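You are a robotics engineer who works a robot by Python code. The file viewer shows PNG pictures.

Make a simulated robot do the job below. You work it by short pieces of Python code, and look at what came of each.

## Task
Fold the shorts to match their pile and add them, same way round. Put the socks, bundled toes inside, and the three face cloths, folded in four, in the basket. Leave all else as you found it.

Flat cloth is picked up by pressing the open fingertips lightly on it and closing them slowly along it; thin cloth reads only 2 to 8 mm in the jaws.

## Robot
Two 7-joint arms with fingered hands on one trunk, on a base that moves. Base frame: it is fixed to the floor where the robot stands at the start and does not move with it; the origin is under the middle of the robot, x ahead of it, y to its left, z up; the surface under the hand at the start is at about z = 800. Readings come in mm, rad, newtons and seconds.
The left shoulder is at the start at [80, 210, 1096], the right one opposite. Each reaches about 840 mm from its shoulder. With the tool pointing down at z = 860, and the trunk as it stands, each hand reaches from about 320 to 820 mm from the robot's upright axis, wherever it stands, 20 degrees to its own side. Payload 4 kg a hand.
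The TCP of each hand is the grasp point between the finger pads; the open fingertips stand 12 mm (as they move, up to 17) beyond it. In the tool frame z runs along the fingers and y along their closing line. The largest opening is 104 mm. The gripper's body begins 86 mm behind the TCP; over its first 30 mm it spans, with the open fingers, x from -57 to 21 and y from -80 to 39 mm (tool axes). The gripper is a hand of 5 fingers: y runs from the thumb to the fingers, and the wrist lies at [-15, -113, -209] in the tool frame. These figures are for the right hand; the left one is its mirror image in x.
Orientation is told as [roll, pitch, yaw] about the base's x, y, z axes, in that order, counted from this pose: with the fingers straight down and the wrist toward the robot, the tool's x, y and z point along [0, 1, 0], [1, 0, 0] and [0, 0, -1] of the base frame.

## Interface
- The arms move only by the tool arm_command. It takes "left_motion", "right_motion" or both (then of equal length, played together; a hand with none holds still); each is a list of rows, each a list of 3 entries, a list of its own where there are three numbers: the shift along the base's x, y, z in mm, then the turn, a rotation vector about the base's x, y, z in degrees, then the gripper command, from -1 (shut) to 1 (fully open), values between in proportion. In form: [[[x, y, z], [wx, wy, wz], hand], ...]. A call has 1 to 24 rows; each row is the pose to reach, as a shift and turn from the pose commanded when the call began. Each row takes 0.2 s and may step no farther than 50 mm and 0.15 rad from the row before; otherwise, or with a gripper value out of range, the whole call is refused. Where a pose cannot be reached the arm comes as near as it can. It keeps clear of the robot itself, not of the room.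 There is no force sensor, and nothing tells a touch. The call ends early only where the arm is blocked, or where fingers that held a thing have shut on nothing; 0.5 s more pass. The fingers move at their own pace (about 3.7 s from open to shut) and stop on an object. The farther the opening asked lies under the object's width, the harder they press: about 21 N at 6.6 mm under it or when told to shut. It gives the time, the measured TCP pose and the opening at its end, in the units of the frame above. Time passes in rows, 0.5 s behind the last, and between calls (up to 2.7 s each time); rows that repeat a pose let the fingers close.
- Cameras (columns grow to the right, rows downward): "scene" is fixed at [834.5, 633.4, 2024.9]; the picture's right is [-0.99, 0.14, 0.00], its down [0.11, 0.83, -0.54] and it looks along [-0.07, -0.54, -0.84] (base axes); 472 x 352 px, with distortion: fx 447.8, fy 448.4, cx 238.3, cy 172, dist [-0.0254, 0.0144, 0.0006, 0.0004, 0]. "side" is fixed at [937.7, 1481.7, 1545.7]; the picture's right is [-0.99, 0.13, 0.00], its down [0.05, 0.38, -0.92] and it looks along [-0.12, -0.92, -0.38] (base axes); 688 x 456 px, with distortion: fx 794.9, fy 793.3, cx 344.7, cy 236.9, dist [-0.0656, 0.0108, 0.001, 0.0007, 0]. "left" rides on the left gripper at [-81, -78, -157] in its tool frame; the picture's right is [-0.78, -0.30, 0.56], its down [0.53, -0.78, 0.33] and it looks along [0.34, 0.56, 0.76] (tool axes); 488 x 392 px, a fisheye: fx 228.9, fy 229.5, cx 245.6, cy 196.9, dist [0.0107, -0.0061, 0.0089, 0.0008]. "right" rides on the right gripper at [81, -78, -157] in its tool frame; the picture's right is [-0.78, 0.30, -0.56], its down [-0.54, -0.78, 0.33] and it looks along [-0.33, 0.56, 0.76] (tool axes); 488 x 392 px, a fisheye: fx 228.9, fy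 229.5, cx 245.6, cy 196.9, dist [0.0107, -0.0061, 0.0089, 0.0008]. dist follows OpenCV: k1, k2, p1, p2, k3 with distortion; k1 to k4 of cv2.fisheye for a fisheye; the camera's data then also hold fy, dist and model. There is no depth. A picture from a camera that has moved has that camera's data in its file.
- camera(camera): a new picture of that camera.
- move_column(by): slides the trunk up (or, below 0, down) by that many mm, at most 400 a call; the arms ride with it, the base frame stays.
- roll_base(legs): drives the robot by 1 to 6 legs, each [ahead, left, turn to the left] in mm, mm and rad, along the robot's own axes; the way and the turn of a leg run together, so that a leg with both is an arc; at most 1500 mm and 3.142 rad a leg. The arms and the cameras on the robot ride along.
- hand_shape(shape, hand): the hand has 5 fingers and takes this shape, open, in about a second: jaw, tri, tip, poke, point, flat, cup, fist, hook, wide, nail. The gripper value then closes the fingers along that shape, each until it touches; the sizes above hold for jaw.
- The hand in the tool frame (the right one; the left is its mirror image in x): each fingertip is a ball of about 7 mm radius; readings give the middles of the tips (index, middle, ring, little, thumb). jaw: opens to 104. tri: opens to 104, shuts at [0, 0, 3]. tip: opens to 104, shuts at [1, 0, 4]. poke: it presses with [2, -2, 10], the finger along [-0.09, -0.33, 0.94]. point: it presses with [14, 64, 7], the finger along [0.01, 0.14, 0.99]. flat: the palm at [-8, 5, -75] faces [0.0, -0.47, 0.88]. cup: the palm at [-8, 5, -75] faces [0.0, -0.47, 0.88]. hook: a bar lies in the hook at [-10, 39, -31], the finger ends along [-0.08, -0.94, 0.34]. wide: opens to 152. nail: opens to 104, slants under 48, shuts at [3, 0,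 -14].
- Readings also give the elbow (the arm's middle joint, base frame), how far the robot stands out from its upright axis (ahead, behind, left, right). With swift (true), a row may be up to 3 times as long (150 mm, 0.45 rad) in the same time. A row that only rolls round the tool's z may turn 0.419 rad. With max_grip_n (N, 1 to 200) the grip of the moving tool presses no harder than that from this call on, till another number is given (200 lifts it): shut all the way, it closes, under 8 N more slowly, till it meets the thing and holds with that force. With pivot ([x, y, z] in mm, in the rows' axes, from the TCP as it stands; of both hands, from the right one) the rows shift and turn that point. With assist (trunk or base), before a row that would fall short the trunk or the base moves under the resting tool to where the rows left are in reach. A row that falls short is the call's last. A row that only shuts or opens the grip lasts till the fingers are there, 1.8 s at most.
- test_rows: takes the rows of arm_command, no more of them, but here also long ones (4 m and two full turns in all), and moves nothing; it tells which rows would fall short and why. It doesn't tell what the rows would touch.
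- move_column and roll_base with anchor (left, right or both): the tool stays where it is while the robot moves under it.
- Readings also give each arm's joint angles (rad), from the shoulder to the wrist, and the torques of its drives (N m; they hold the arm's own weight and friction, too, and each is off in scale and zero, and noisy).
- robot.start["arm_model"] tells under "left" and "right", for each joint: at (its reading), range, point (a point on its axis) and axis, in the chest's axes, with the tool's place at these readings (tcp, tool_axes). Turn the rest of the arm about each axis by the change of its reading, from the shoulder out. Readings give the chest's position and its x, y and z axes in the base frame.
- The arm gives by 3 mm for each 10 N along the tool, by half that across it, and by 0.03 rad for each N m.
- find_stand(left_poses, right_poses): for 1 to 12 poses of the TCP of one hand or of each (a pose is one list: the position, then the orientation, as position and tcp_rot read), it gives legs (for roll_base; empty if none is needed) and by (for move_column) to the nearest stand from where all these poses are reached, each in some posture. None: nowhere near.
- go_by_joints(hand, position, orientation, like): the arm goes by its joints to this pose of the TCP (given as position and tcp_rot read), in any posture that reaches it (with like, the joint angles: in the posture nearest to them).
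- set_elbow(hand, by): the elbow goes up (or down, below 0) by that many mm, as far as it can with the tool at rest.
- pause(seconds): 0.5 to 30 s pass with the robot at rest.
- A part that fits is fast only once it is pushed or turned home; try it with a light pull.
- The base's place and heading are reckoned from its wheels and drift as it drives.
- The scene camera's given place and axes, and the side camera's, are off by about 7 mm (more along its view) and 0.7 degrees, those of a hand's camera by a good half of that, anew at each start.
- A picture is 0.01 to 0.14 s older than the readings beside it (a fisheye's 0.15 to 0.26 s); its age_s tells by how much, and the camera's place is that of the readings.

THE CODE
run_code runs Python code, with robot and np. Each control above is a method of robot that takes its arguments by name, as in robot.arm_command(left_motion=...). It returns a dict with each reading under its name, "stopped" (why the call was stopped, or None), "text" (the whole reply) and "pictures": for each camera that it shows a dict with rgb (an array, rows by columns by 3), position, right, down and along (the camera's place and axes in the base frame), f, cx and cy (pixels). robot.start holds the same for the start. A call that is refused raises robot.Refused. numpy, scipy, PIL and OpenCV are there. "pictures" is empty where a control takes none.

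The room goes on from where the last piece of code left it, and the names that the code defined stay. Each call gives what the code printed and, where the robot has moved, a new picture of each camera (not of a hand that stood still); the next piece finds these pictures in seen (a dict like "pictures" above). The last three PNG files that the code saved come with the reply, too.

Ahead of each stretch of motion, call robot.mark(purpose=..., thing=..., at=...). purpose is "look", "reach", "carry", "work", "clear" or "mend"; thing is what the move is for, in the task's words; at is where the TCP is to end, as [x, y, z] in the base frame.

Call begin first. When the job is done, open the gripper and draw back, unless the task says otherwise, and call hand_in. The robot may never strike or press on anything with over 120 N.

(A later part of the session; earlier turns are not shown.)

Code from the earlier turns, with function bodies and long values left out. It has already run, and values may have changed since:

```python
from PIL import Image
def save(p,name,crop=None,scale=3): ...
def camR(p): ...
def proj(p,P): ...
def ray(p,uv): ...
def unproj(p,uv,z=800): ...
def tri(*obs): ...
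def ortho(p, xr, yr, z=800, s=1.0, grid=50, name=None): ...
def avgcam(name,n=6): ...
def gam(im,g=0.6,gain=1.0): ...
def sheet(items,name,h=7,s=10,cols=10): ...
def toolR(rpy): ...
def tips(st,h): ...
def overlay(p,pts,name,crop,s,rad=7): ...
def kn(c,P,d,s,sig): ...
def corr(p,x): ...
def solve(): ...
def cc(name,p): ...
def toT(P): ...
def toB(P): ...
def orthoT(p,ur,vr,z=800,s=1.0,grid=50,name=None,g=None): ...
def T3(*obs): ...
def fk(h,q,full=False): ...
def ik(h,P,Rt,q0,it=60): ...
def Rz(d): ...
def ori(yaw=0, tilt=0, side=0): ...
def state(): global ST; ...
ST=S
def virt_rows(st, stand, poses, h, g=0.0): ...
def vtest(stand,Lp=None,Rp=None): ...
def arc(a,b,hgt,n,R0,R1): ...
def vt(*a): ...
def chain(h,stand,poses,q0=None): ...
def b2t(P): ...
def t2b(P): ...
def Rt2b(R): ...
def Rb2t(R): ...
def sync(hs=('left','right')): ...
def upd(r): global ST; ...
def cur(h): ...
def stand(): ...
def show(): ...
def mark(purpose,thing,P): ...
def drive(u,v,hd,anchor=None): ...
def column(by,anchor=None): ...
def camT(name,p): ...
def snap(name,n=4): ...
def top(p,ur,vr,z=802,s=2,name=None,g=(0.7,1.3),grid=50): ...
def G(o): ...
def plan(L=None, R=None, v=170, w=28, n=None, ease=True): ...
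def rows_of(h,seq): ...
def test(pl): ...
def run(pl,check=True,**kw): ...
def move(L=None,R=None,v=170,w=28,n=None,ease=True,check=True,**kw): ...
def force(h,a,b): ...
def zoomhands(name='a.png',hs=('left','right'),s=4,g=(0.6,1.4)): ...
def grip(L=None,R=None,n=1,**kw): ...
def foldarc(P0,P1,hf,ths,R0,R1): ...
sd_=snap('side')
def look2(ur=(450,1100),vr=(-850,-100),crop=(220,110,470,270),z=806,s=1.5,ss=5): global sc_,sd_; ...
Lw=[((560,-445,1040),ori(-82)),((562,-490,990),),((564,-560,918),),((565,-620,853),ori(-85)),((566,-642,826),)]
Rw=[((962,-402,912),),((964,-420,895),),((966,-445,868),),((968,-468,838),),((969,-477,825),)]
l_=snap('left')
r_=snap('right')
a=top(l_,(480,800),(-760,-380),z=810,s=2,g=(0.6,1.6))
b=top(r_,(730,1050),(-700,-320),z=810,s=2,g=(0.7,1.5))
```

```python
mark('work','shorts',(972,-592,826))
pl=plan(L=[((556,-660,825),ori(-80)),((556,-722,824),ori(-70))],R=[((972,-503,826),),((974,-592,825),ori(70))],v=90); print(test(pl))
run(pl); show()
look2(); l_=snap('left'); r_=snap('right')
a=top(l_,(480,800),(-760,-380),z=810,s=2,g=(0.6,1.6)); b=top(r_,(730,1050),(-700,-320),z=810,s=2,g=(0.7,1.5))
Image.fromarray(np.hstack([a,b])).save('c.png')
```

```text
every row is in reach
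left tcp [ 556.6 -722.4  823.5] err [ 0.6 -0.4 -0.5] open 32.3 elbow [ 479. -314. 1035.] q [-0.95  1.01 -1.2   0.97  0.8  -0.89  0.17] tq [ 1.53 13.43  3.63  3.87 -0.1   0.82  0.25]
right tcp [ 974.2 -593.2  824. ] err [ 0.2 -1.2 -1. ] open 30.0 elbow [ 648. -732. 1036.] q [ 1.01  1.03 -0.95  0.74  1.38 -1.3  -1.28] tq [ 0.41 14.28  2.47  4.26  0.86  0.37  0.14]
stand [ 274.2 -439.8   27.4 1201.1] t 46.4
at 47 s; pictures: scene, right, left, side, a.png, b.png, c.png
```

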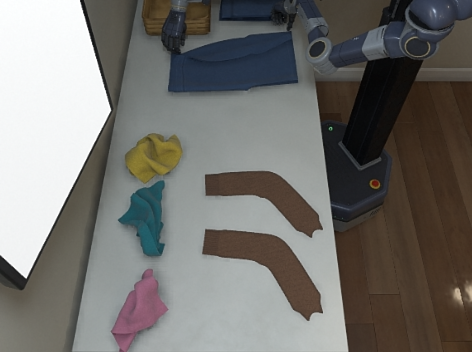

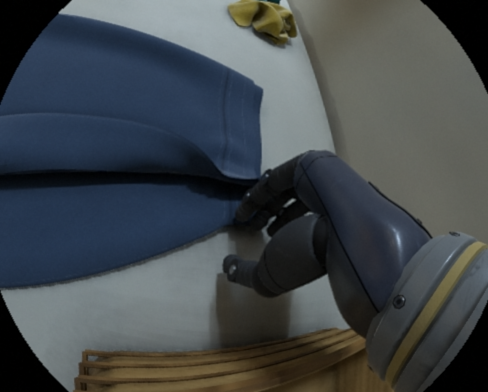

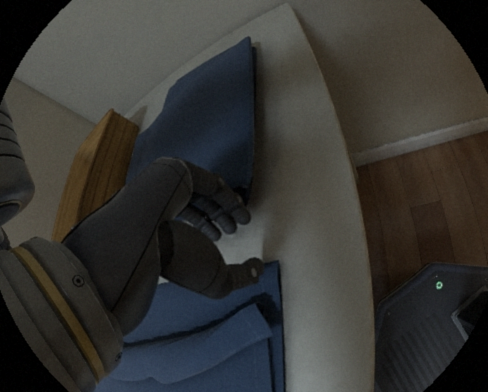

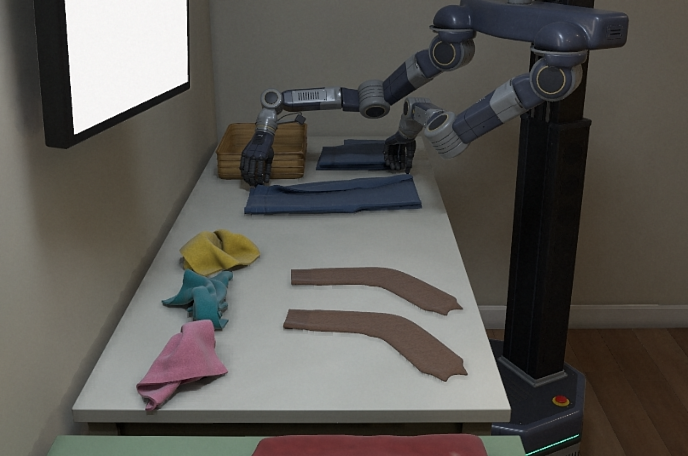

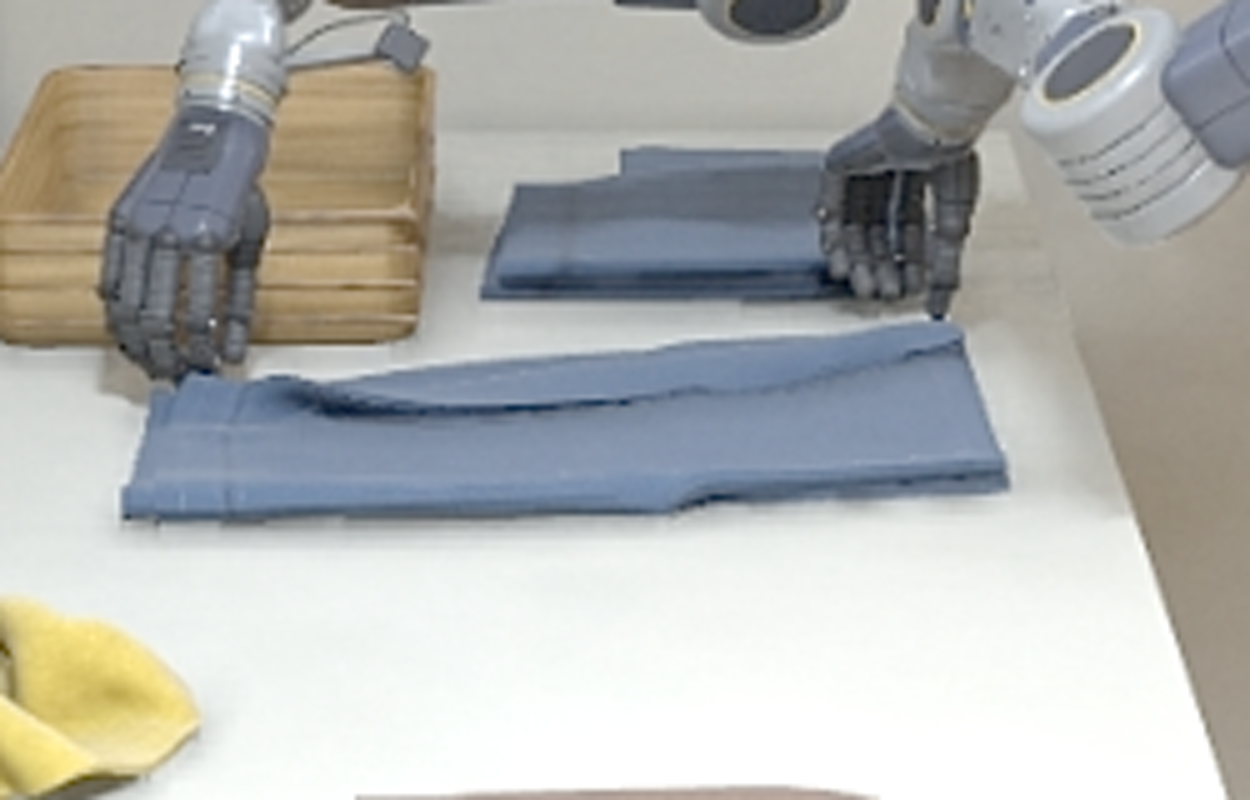

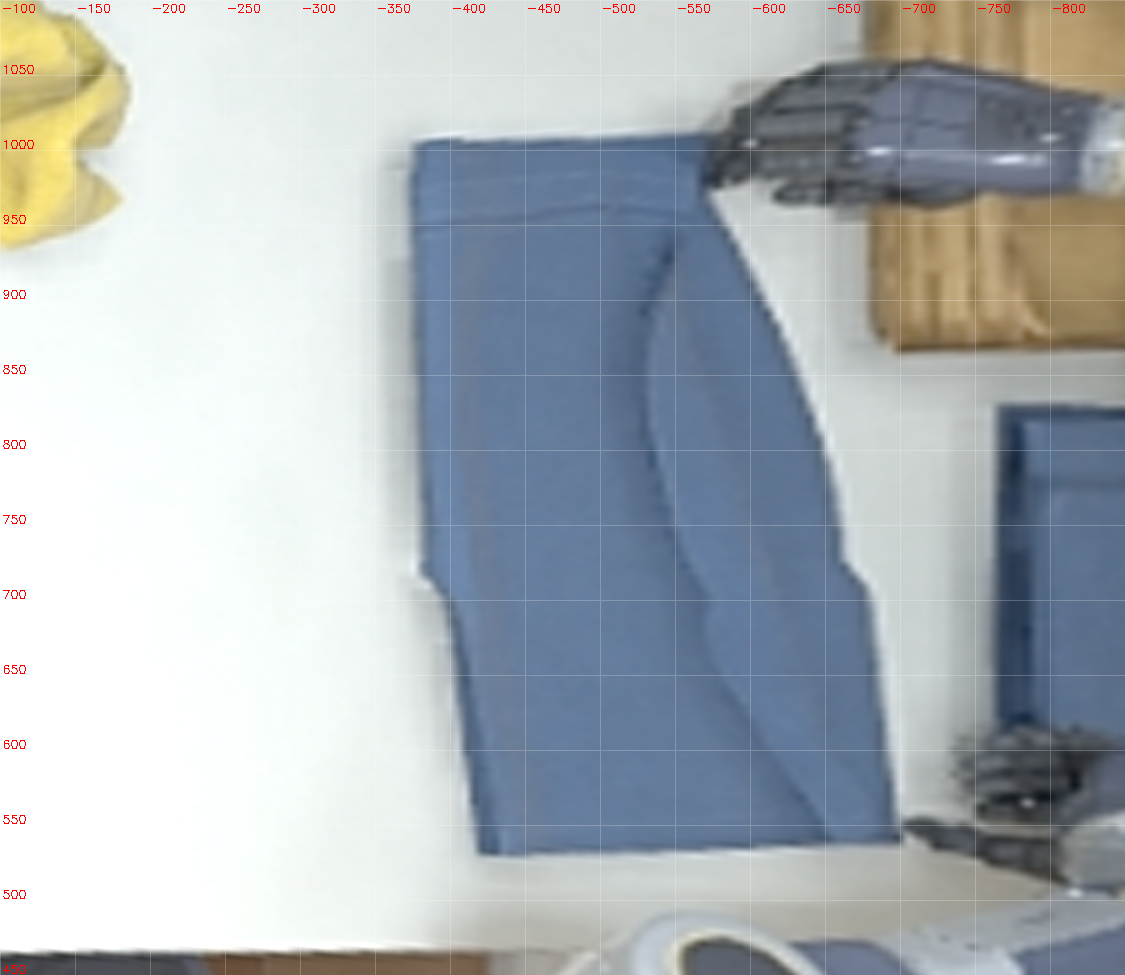

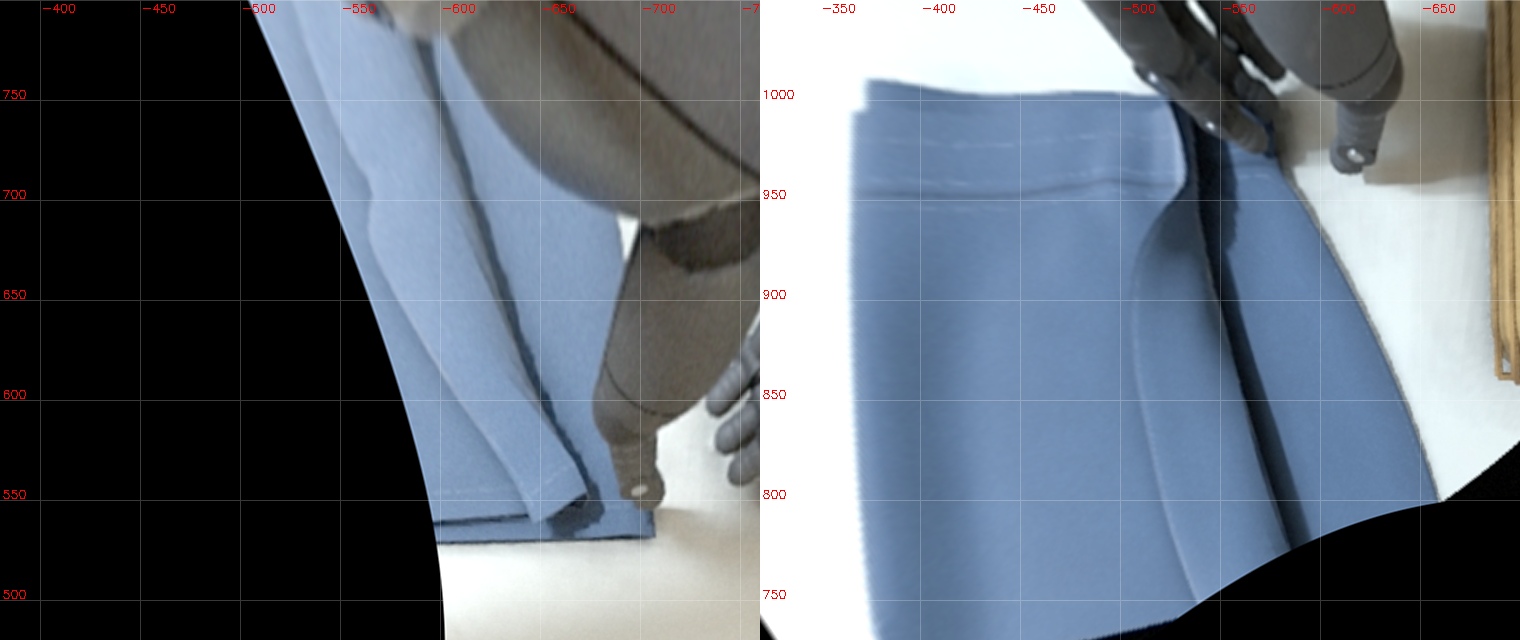

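```python
mark('work','shorts',(795,-682,823))
Lw=[((560,-700,875),ori(-68),40),((600,-480,905),ori(-40),55),((660,-290,900),ori(-10),70),((670,-270,895),ori(-5),70),((670,-270,895),)]
Rw=[((965,-590,868),ori(70),40),((900,-565,880),ori(72),60),((815,-546,870),ori(76),80),((795,-544,845),ori(78),80),((795,-544,823),)]
pl=plan(L=Lw,R=Rw,v=190,w=35); print(len(pl['left']),test(pl))
run(pl)
pl=plan(R=[((795,-682,823),ori(78),52)],v=100); run(pl); show()
look2(); r_=snap('right'); top(r_,(550,1050),(-760,-320),z=810,s=2,g=(0.7,1.5),name='c.png');
```

```text
16 every row is in reach
left tcp [ 670.5 -270.2  894.2] err [ 0.5 -0.2 -0.8] open 70.6 elbow [366. -53. 977.] q [ 0.38  0.75 -1.31  1.86  0.42 -1.44  0.6 ] tq [ 1.47  8.2   3.3   4.14 -0.53  0.62  0.3 ]
right tcp [ 795.1 -683.2  822.7] err [ 0.1 -1.2 -0.3] open 52.1 elbow [ 489. -782.  975.] q [ 1.71  0.75 -1.15  1.39  1.32 -1.61 -1.4 ] tq [0.4  9.34 2.77 4.34 0.92 0.23 0.17]
stand [ 274.2 -439.8   27.4 1200.4] t 52.3
at 52 s; pictures: scene, right, left, side, a.png, b.png, c.png
```

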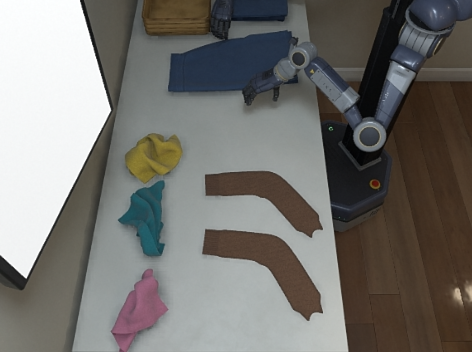

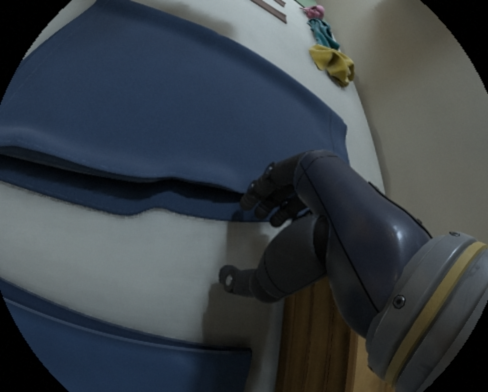

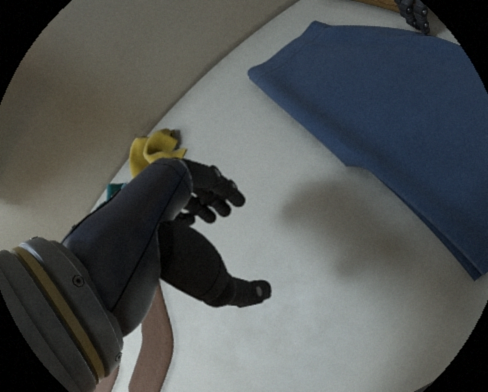

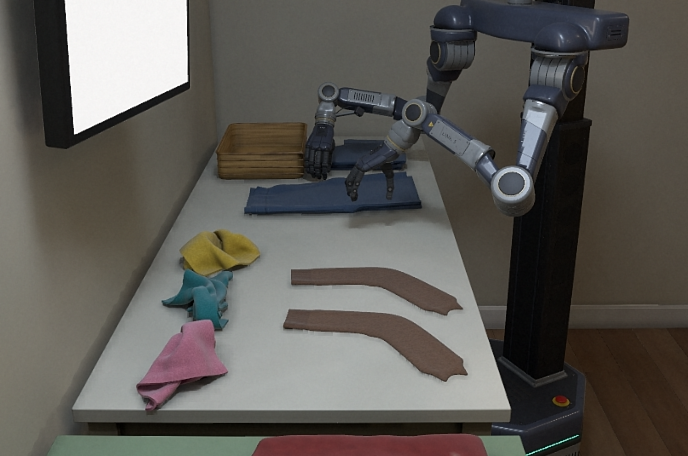

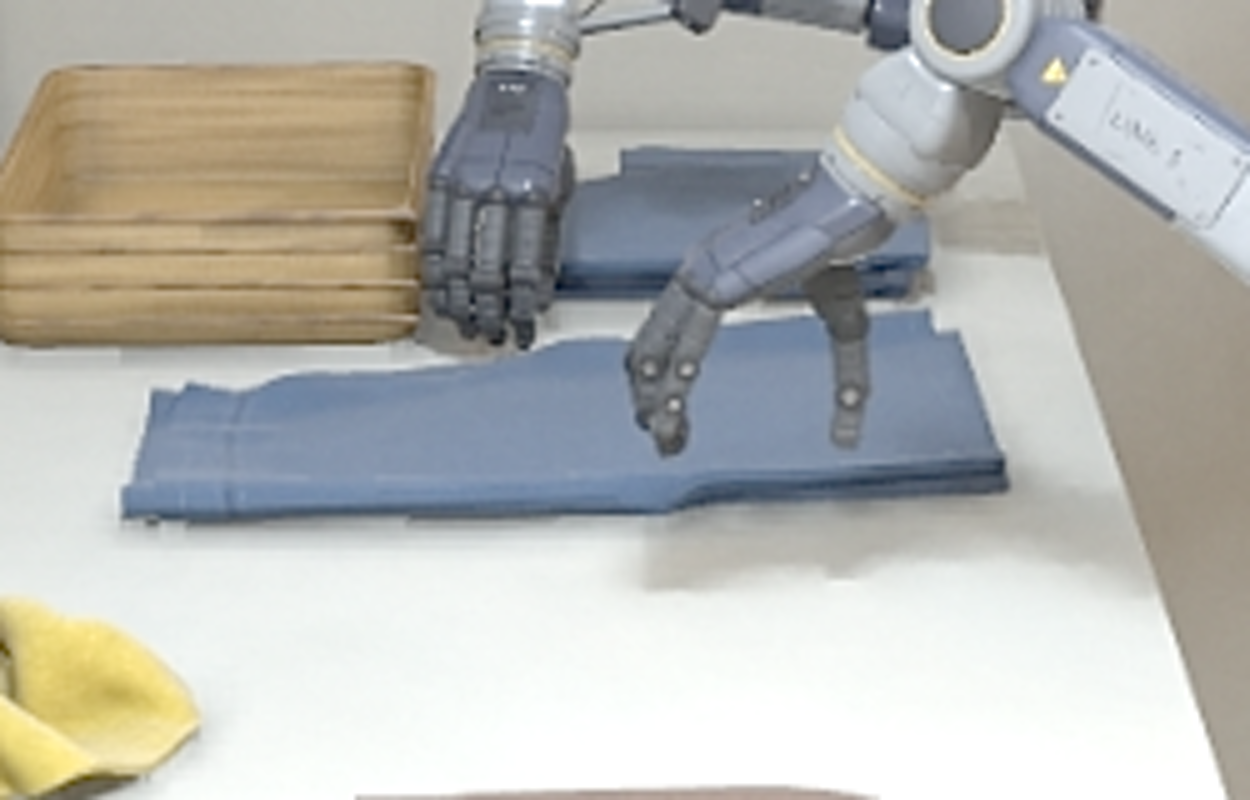

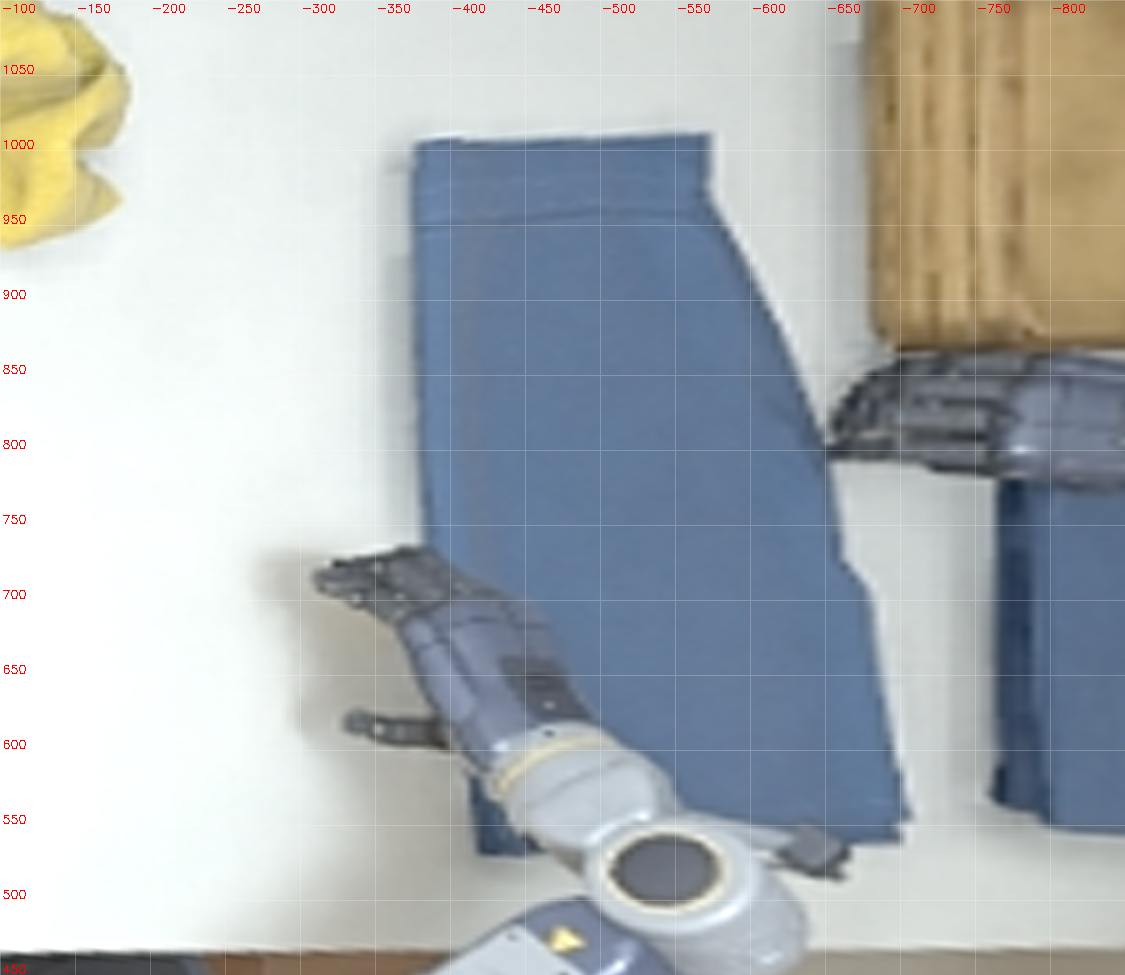

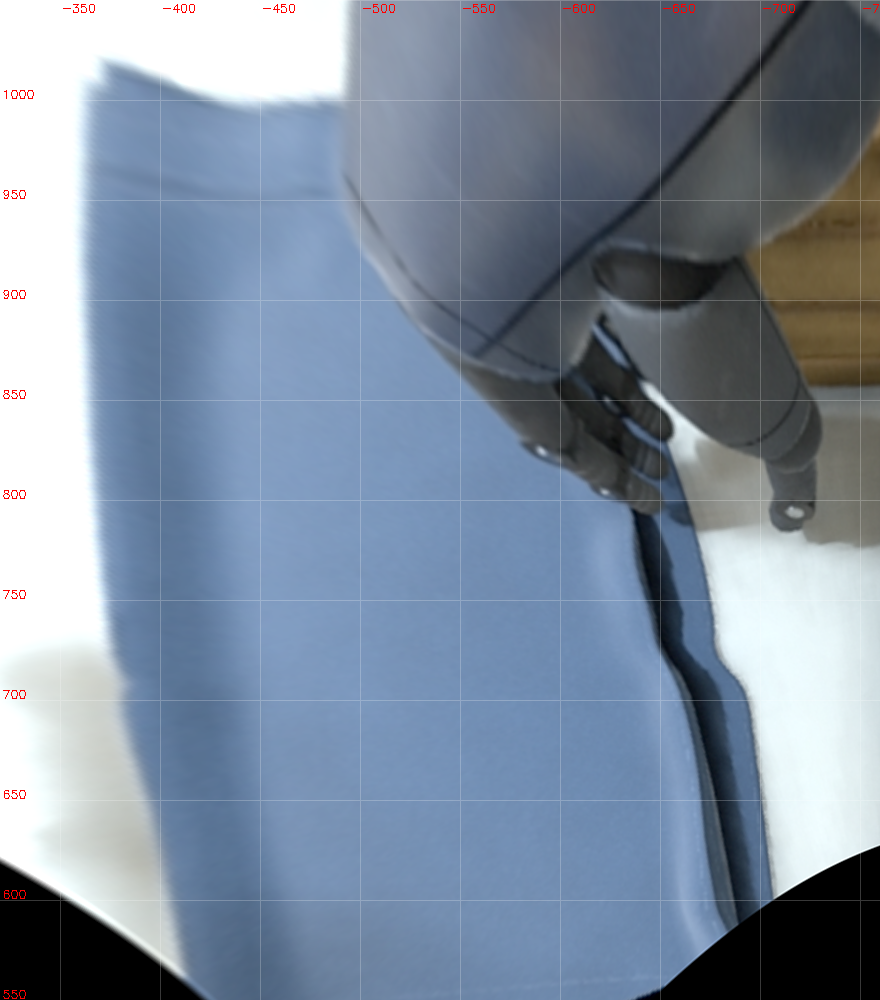

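```python
mark('reach','shorts',(729,-417,813))
Lw=[((680,-300,893),ori(-3),76),((712,-390,878),ori(0,1),80),((729,-417,845),ori(2,1),80)]
Rw=[((785,-682,868),ori(68),60),((750,-660,875),ori(28,1),80),((735,-646,845),ori(8,1),80)]
pl=plan(L=Lw,R=Rw,v=170,w=36); print(len(pl['left']),test(pl))
run(pl); show()
l_=snap('left'); r_=snap('right')
a=top(l_,(560,900),(-600,-300),z=810,s=2.5,g=(0.6,1.5)); b=top(r_,(560,900),(-760,-460),z=810,s=2.5,g=(0.6,1.5))
Image.fromarray(np.hstack([a,b])).save('c.png')
```

```text
11 every row is in reach
left tcp [ 729.3 -417.1  843.7] err [ 0.3 -0.1 -1.3] open 81.2 elbow [ 459. -154.  995.] q [-0.27  0.84 -1.2   1.39  0.21 -1.37  1.04] tq [ 2.16 11.55  3.26  4.54 -0.87  0.33  0.31]
right tcp [ 734.8 -647.2  844.5] err [-0.2 -1.2 -0.5] open 79.2 elbow [ 398. -535.  907.] q [ 1.56 -0.17 -0.56  2.16  0.31 -1.49 -0.63] tq [ 0.66  1.75 -1.12  5.16  0.64  0.74  0.07]
stand [ 274.2 -439.8   27.3 1200. ] t 55.0
at 55 s; pictures: scene, right, left, side, c.png
```

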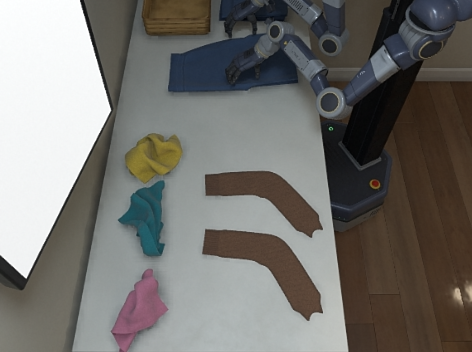

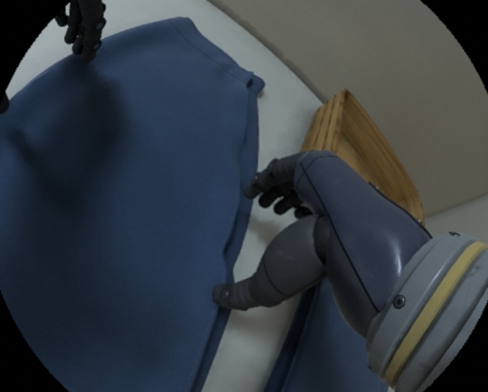

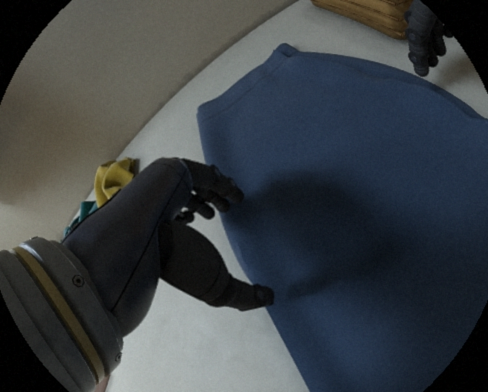

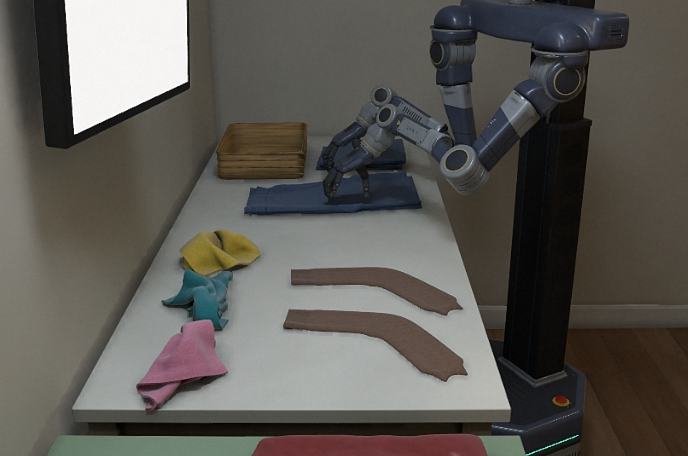

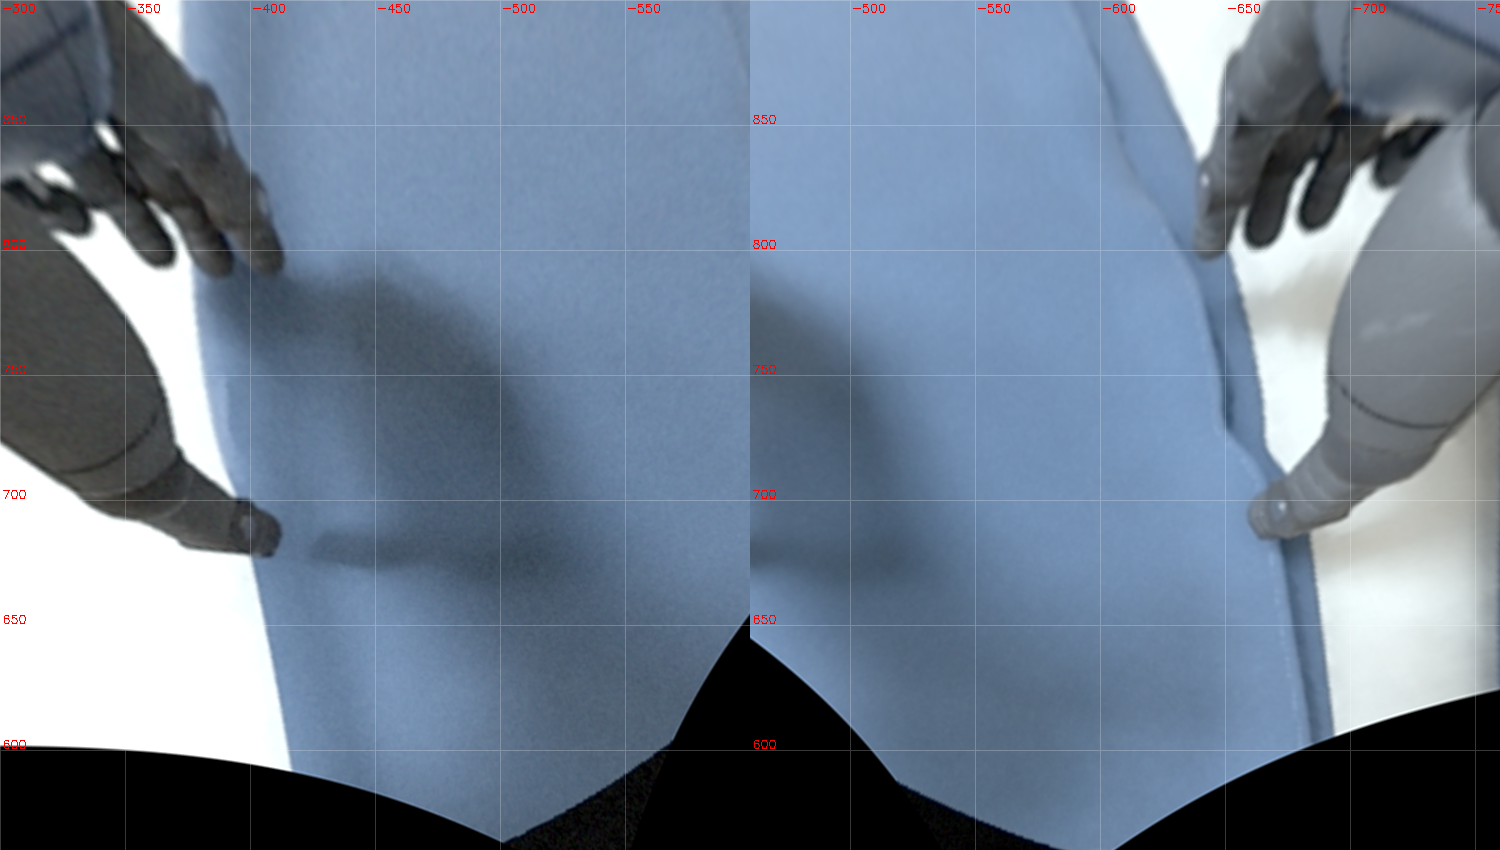

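```python
s0=ST
move(L=[((729,-419,812.5),)],R=[((735,-636,812.5),)],v=50); show()
print([force(h,s0,ST) for h in('left','right')],tips(ST,'left')[:,2]-7,tips(ST,'right')[:,2]-7)
```

```text
left tcp [ 729.7 -419.4  815. ] err [ 0.7 -0.4  2.5] open 81.2 elbow [ 453. -156.  990.] q [-0.28  0.81 -1.24  1.32  0.18 -1.29  1.07] tq [ 1.68  8.96  2.32  2.03 -0.24 -0.15  0.19]
right tcp [ 734.8 -637.8  814.5] err [-0.2 -1.8  2. ] open 78.9 elbow [ 387. -514.  914.] q [ 1.54 -0.25 -0.55  2.09  0.28 -1.36 -0.69] tq [-0.26 -0.44 -1.66  3.9   0.41  0.25  0.21]
stand [ 274.2 -439.8   27.3 1200.5] t 56.5
[array([-1.72,  2.24,  8.26]), array([ 0.33, -3.46,  2.82])] [805.04 804.56 808.64 822.47 804.33] [803.74 803.72 807.42 822.37 803.82]
at 56 s; pictures: scene, right, left, side
```

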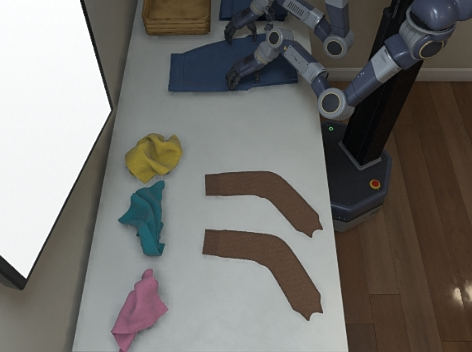

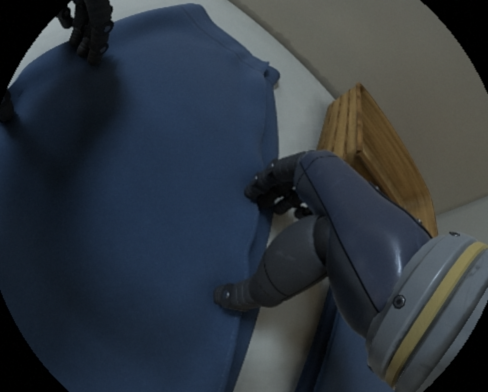

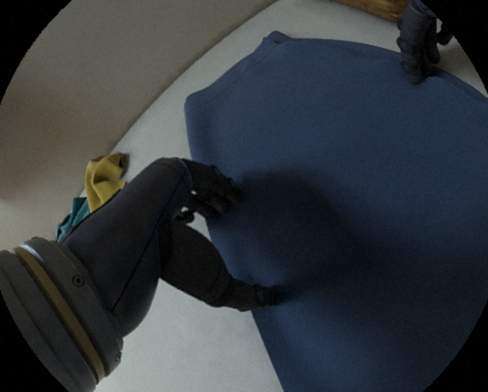

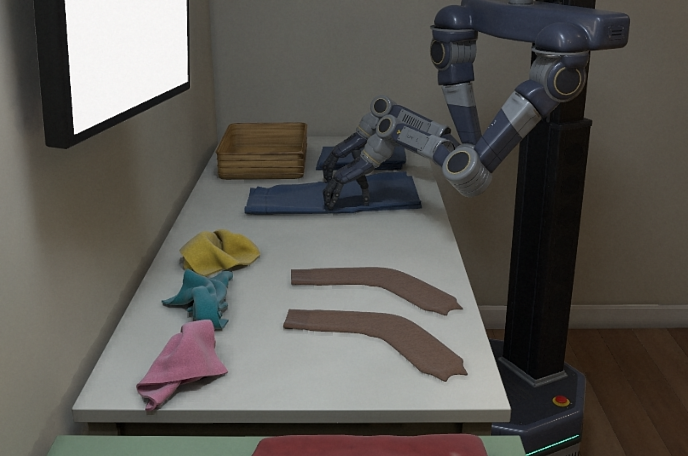

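```python
mark('work','shorts',(729,-419,812))
pl={h:[(cur(h)[0]-[0,0,1.5],cur(h)[1],G(o)) for o in (78,55,30,0,0,0)] for h in('left','right')}
run(pl,check=False); show(); print(ST['left_fingertips'],ST['right_fingertips']); zoomhands('c.png')
look2()
```

```text
left tcp [ 730.7 -419.6  814.7] err [ 1.7 -0.6  3.7] open 16.8 elbow [ 452. -156.  989.] q [-0.28  0.81 -1.24  1.32  0.18 -1.28  1.08] tq [ 1.39  7.41  1.39  1.95  0.37 -0.61  0.12]
right tcp [ 735.5 -636.5  814.9] err [ 0.5 -0.5  3.9] open 15.8 elbow [ 385. -512.  915.] q [ 1.54 -0.26 -0.54  2.1   0.29 -1.35 -0.7 ] tq [ 0.46 -1.06 -0.37  2.58 -0.49 -0.14  0.02]
stand [ 274.2 -439.8   27.3 1200.4] t 58.8
[[-6.1, 15.4, 3.0], [10.8, 14.0, 2.3], [27.9, 12.4, 0.9], [42.8, 12.3, -12.3], [-2.8, -4.7, -1.3]] [[5.7, 15.7, 4.6], [-10.8, 16.1, 4.0], [-28.3, 13.8, 0.5], [-43.1, 13.2, -11.8], [2.2, -3.9, -1.2]]
at 59 s; pictures: scene, right, left, side, c.png, a.png, b.png
```

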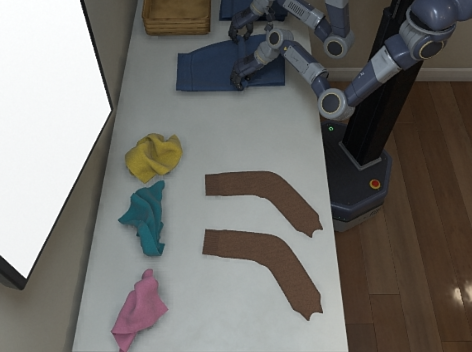

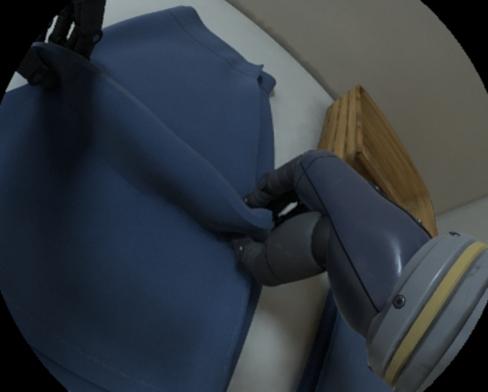

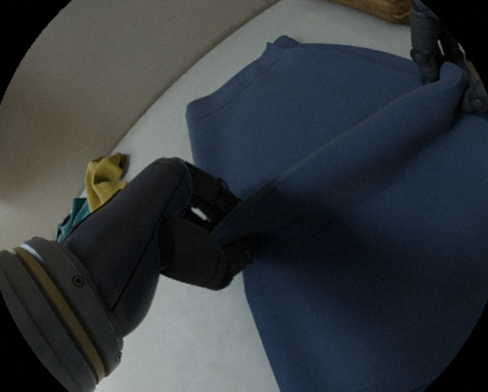

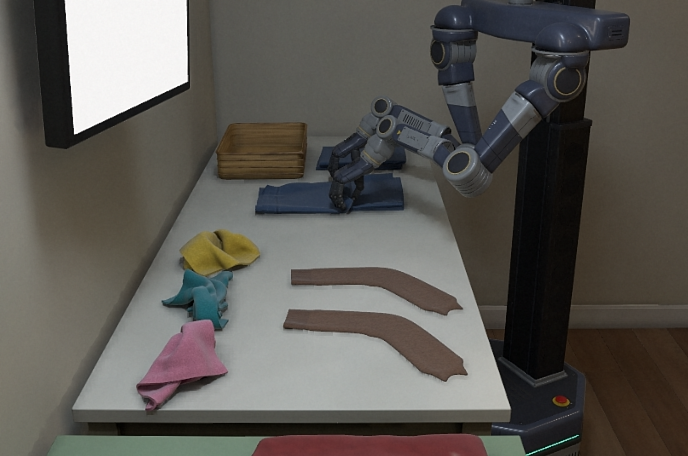

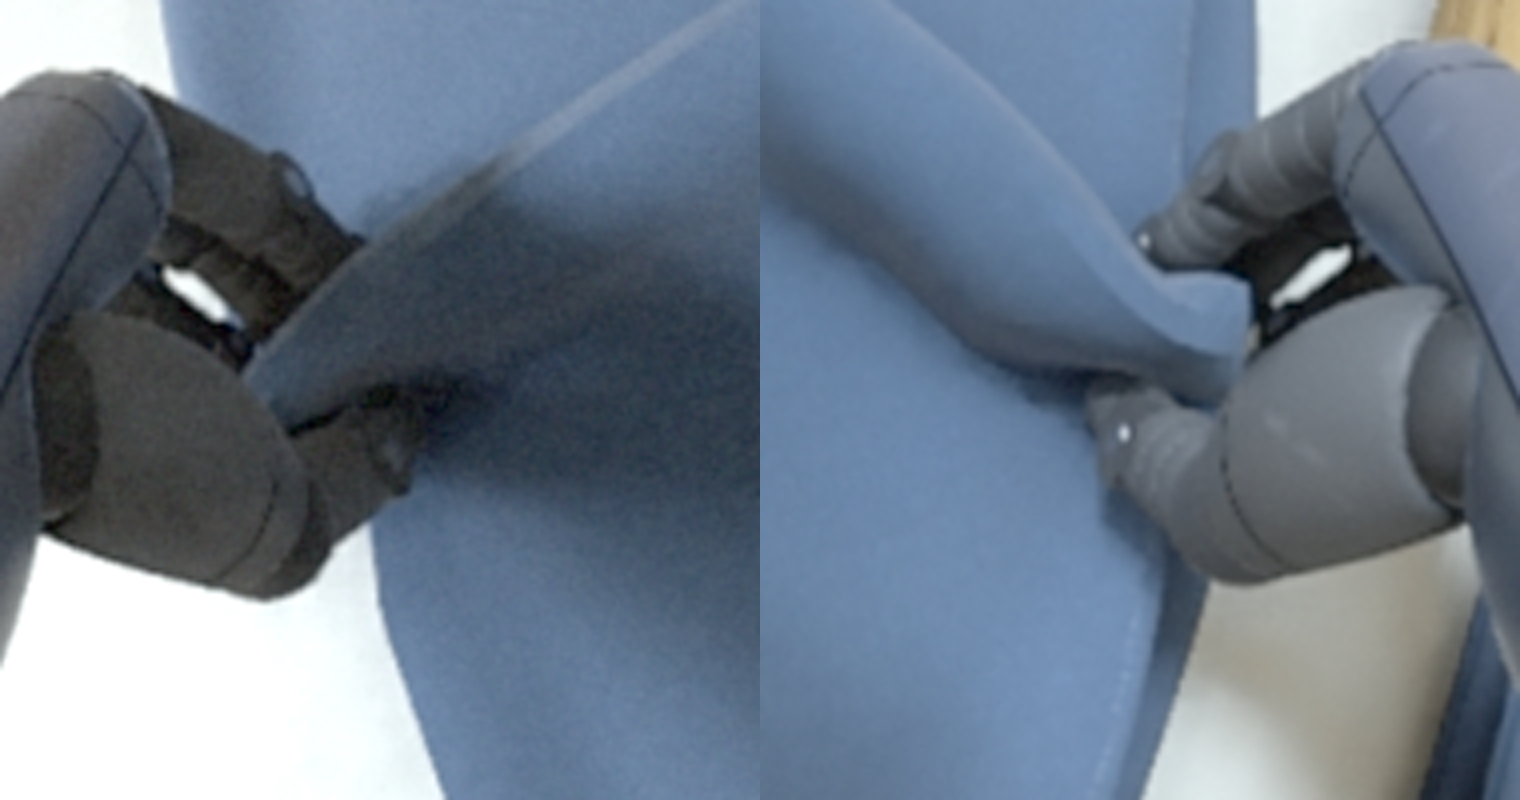

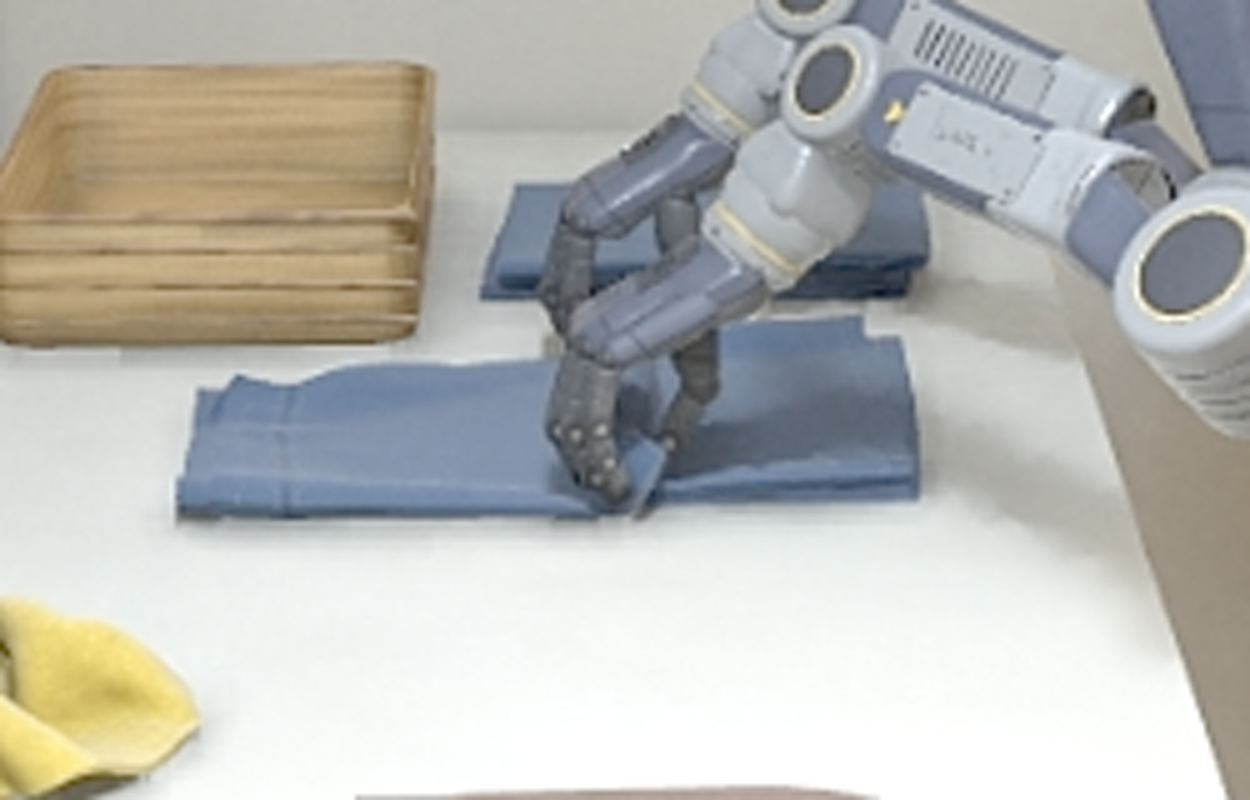

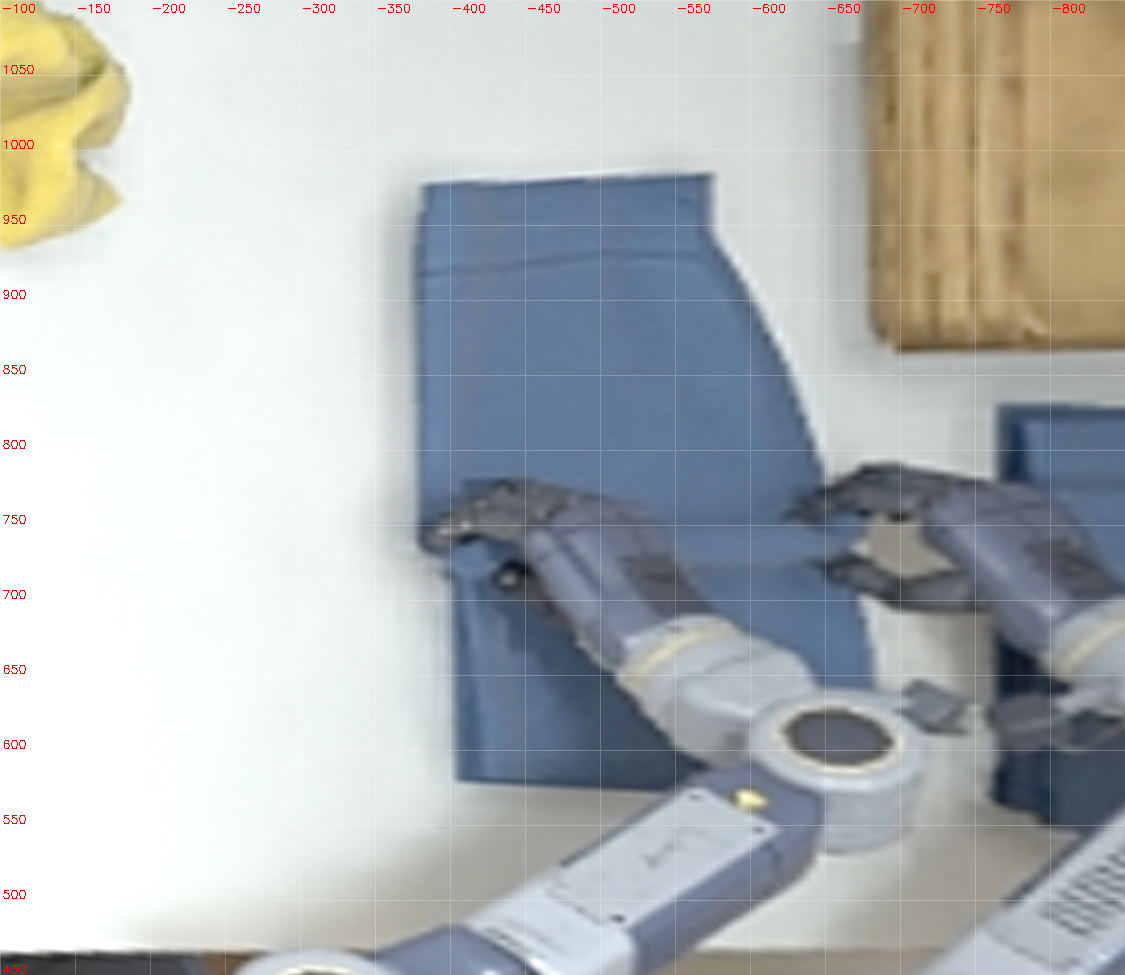

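```python
def lay(vv,du=0):
    return [((730+du,vv+390,1095),ori(0,10)),((825+du,vv,1095),ori(0,10)),((780+du,vv,1030),ori(0,15)),((680+du,vv,935),ori(0,28)),((585+du,vv,852),ori(0,40)),((540+du,vv,900),ori(0,40))]
for std in [(150,-600,-15,1200),(150,-650,-10,1200),(130,-680,0,1200),(150,-720,0,1200),(120,-640,-10,1200)]:
    print(std,vt(std,lay(-809),lay(-1026,5)))
    for h,pp in(('left',lay(-809)),('right',lay(-1026,5))):
        print('  ',h,[tuple(pts[3].round().astype(int).tolist())+(round(e),) for q,e,a,pts in chain(h,std,pp)])
```

```text
(150, -600, -15, 1200) every row is in reach
   left [(477, -252, 1045, 0), (550, -544, 1173, 0), (548, -516, 1111, 0), (516, -497, 1034, 0), (466, -515, 987, 0), (456, -526, 983, 0)]
   right [(291, -585, 1059, 47), (289, -579, 1068, 232), (290, -578, 1070, 195), (206, -1005, 965, 0), (120, -875, 909, 0), (28, -1031, 1038, 0)]
(150, -650, -10, 1200) every row is in reach
   left [(445, -269, 1051, 0), (546, -548, 1167, 0), (541, -519, 1107, 0), (506, -497, 1029, 0), (458, -511, 979, 0), (455, -526, 980, 0)]
   right [(289, -624, 1058, 45), (287, -617, 1068, 214), (287, -616, 1070, 175), (214, -1019, 941, 0), (198, -795, 909, 0), (209, -772, 916, 0)]
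(130, -680, 0, 1200) every row is in reach
   left [(403, -279, 1074, 0), (487, -578, 1194, 0), (491, -532, 1125, 0), (460, -495, 1040, 0), (415, -501, 985, 0), (416, -510, 988, 0)]
   right [(261, -629, 1060, 58), (259, -624, 1069, 226), (353, -1130, 1305, 0), (236, -1184, 1152, 0), (139, -1161, 1092, 0), (118, -1173, 1162, 0)]
(150, -720, 0, 1200) every row is in reach
   left [(397, -299, 1069, 0), (521, -563, 1169, 0), (513, -528, 1109, 0), (472, -496, 1026, 0), (422, -501, 971, 0), (423, -512, 972, 0)]
   right [(282, -670, 1059, 48), (279, -664, 1068, 195), (279, -663, 1071, 154), (229, -1016, 913, 0), (187, -802, 931, 0), (185, -778, 944, 0)]
(120, -640, -10, 1200) every row is in reach
   left [(430, -267, 1061, 0), (508, -564, 1186, 0), (511, -525, 1119, 0), (480, -495, 1036, 0), (433, -505, 984, 0), (434, -516, 989, 0)]
   right [(259, -613, 1059, 61), (257, -607, 1068, 236), (257, -606, 1070, 197), (201, -1053, 974, 0), (70, -1027, 968, 0), (45, -1109, 1078, 0)]
at 59 s; pictures: scene, side
```

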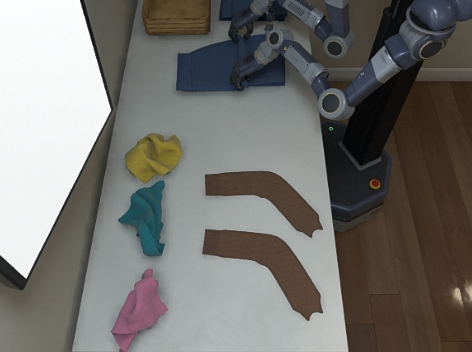

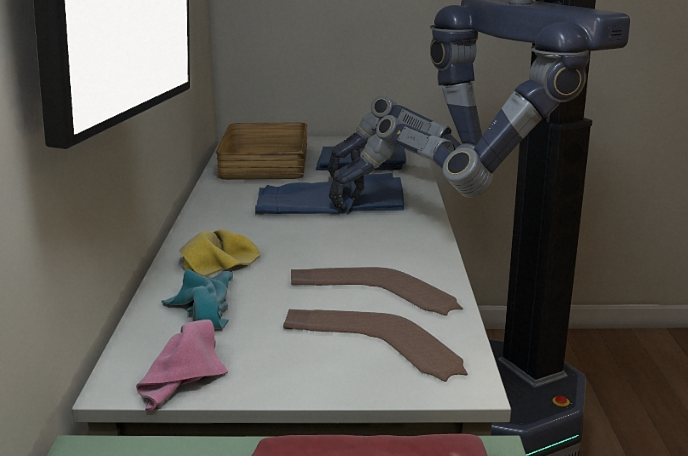

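```python
mark('carry','shorts',(740,-419,1090))
pl=plan(L=[((730,-419,830),),((734,-419,950),ori(2,8)),((740,-419,1090),ori(2,15))],R=[((735,-637,830),),((739,-637,950),ori(5,8)),((745,-637,1090),ori(3,15))],v=130); print(test(pl))
run(pl); show(); look2(crop=(220,70,470,230)); zoomhands('c.png')
```

```text
every row is in reach
left tcp [ 740.5 -419.4 1088.9] err [ 0.5 -0.4 -1.1] open 8.2 elbow [ 524. -165. 1095.] q [-0.35  1.25 -0.99  1.62  0.33 -1.75  0.98] tq [ 2.07 12.78  4.2   2.32 -1.27  0.42  0.31]
right tcp [ 745.4 -637.5 1089.8] err [ 0.4 -0.5 -0.2] open 10.6 elbow [ 546. -775.  989.] q [ 1.48  0.85 -0.53  2.44  0.87 -2.    0.38] tq [ 0.52  7.16  1.69  0.28 -0.54  1.28  0.07]
stand [ 274.2 -439.8   27.3 1200.2] t 62.3
at 65 s; pictures: scene, right, left, side, a.png, b.png, c.png
```

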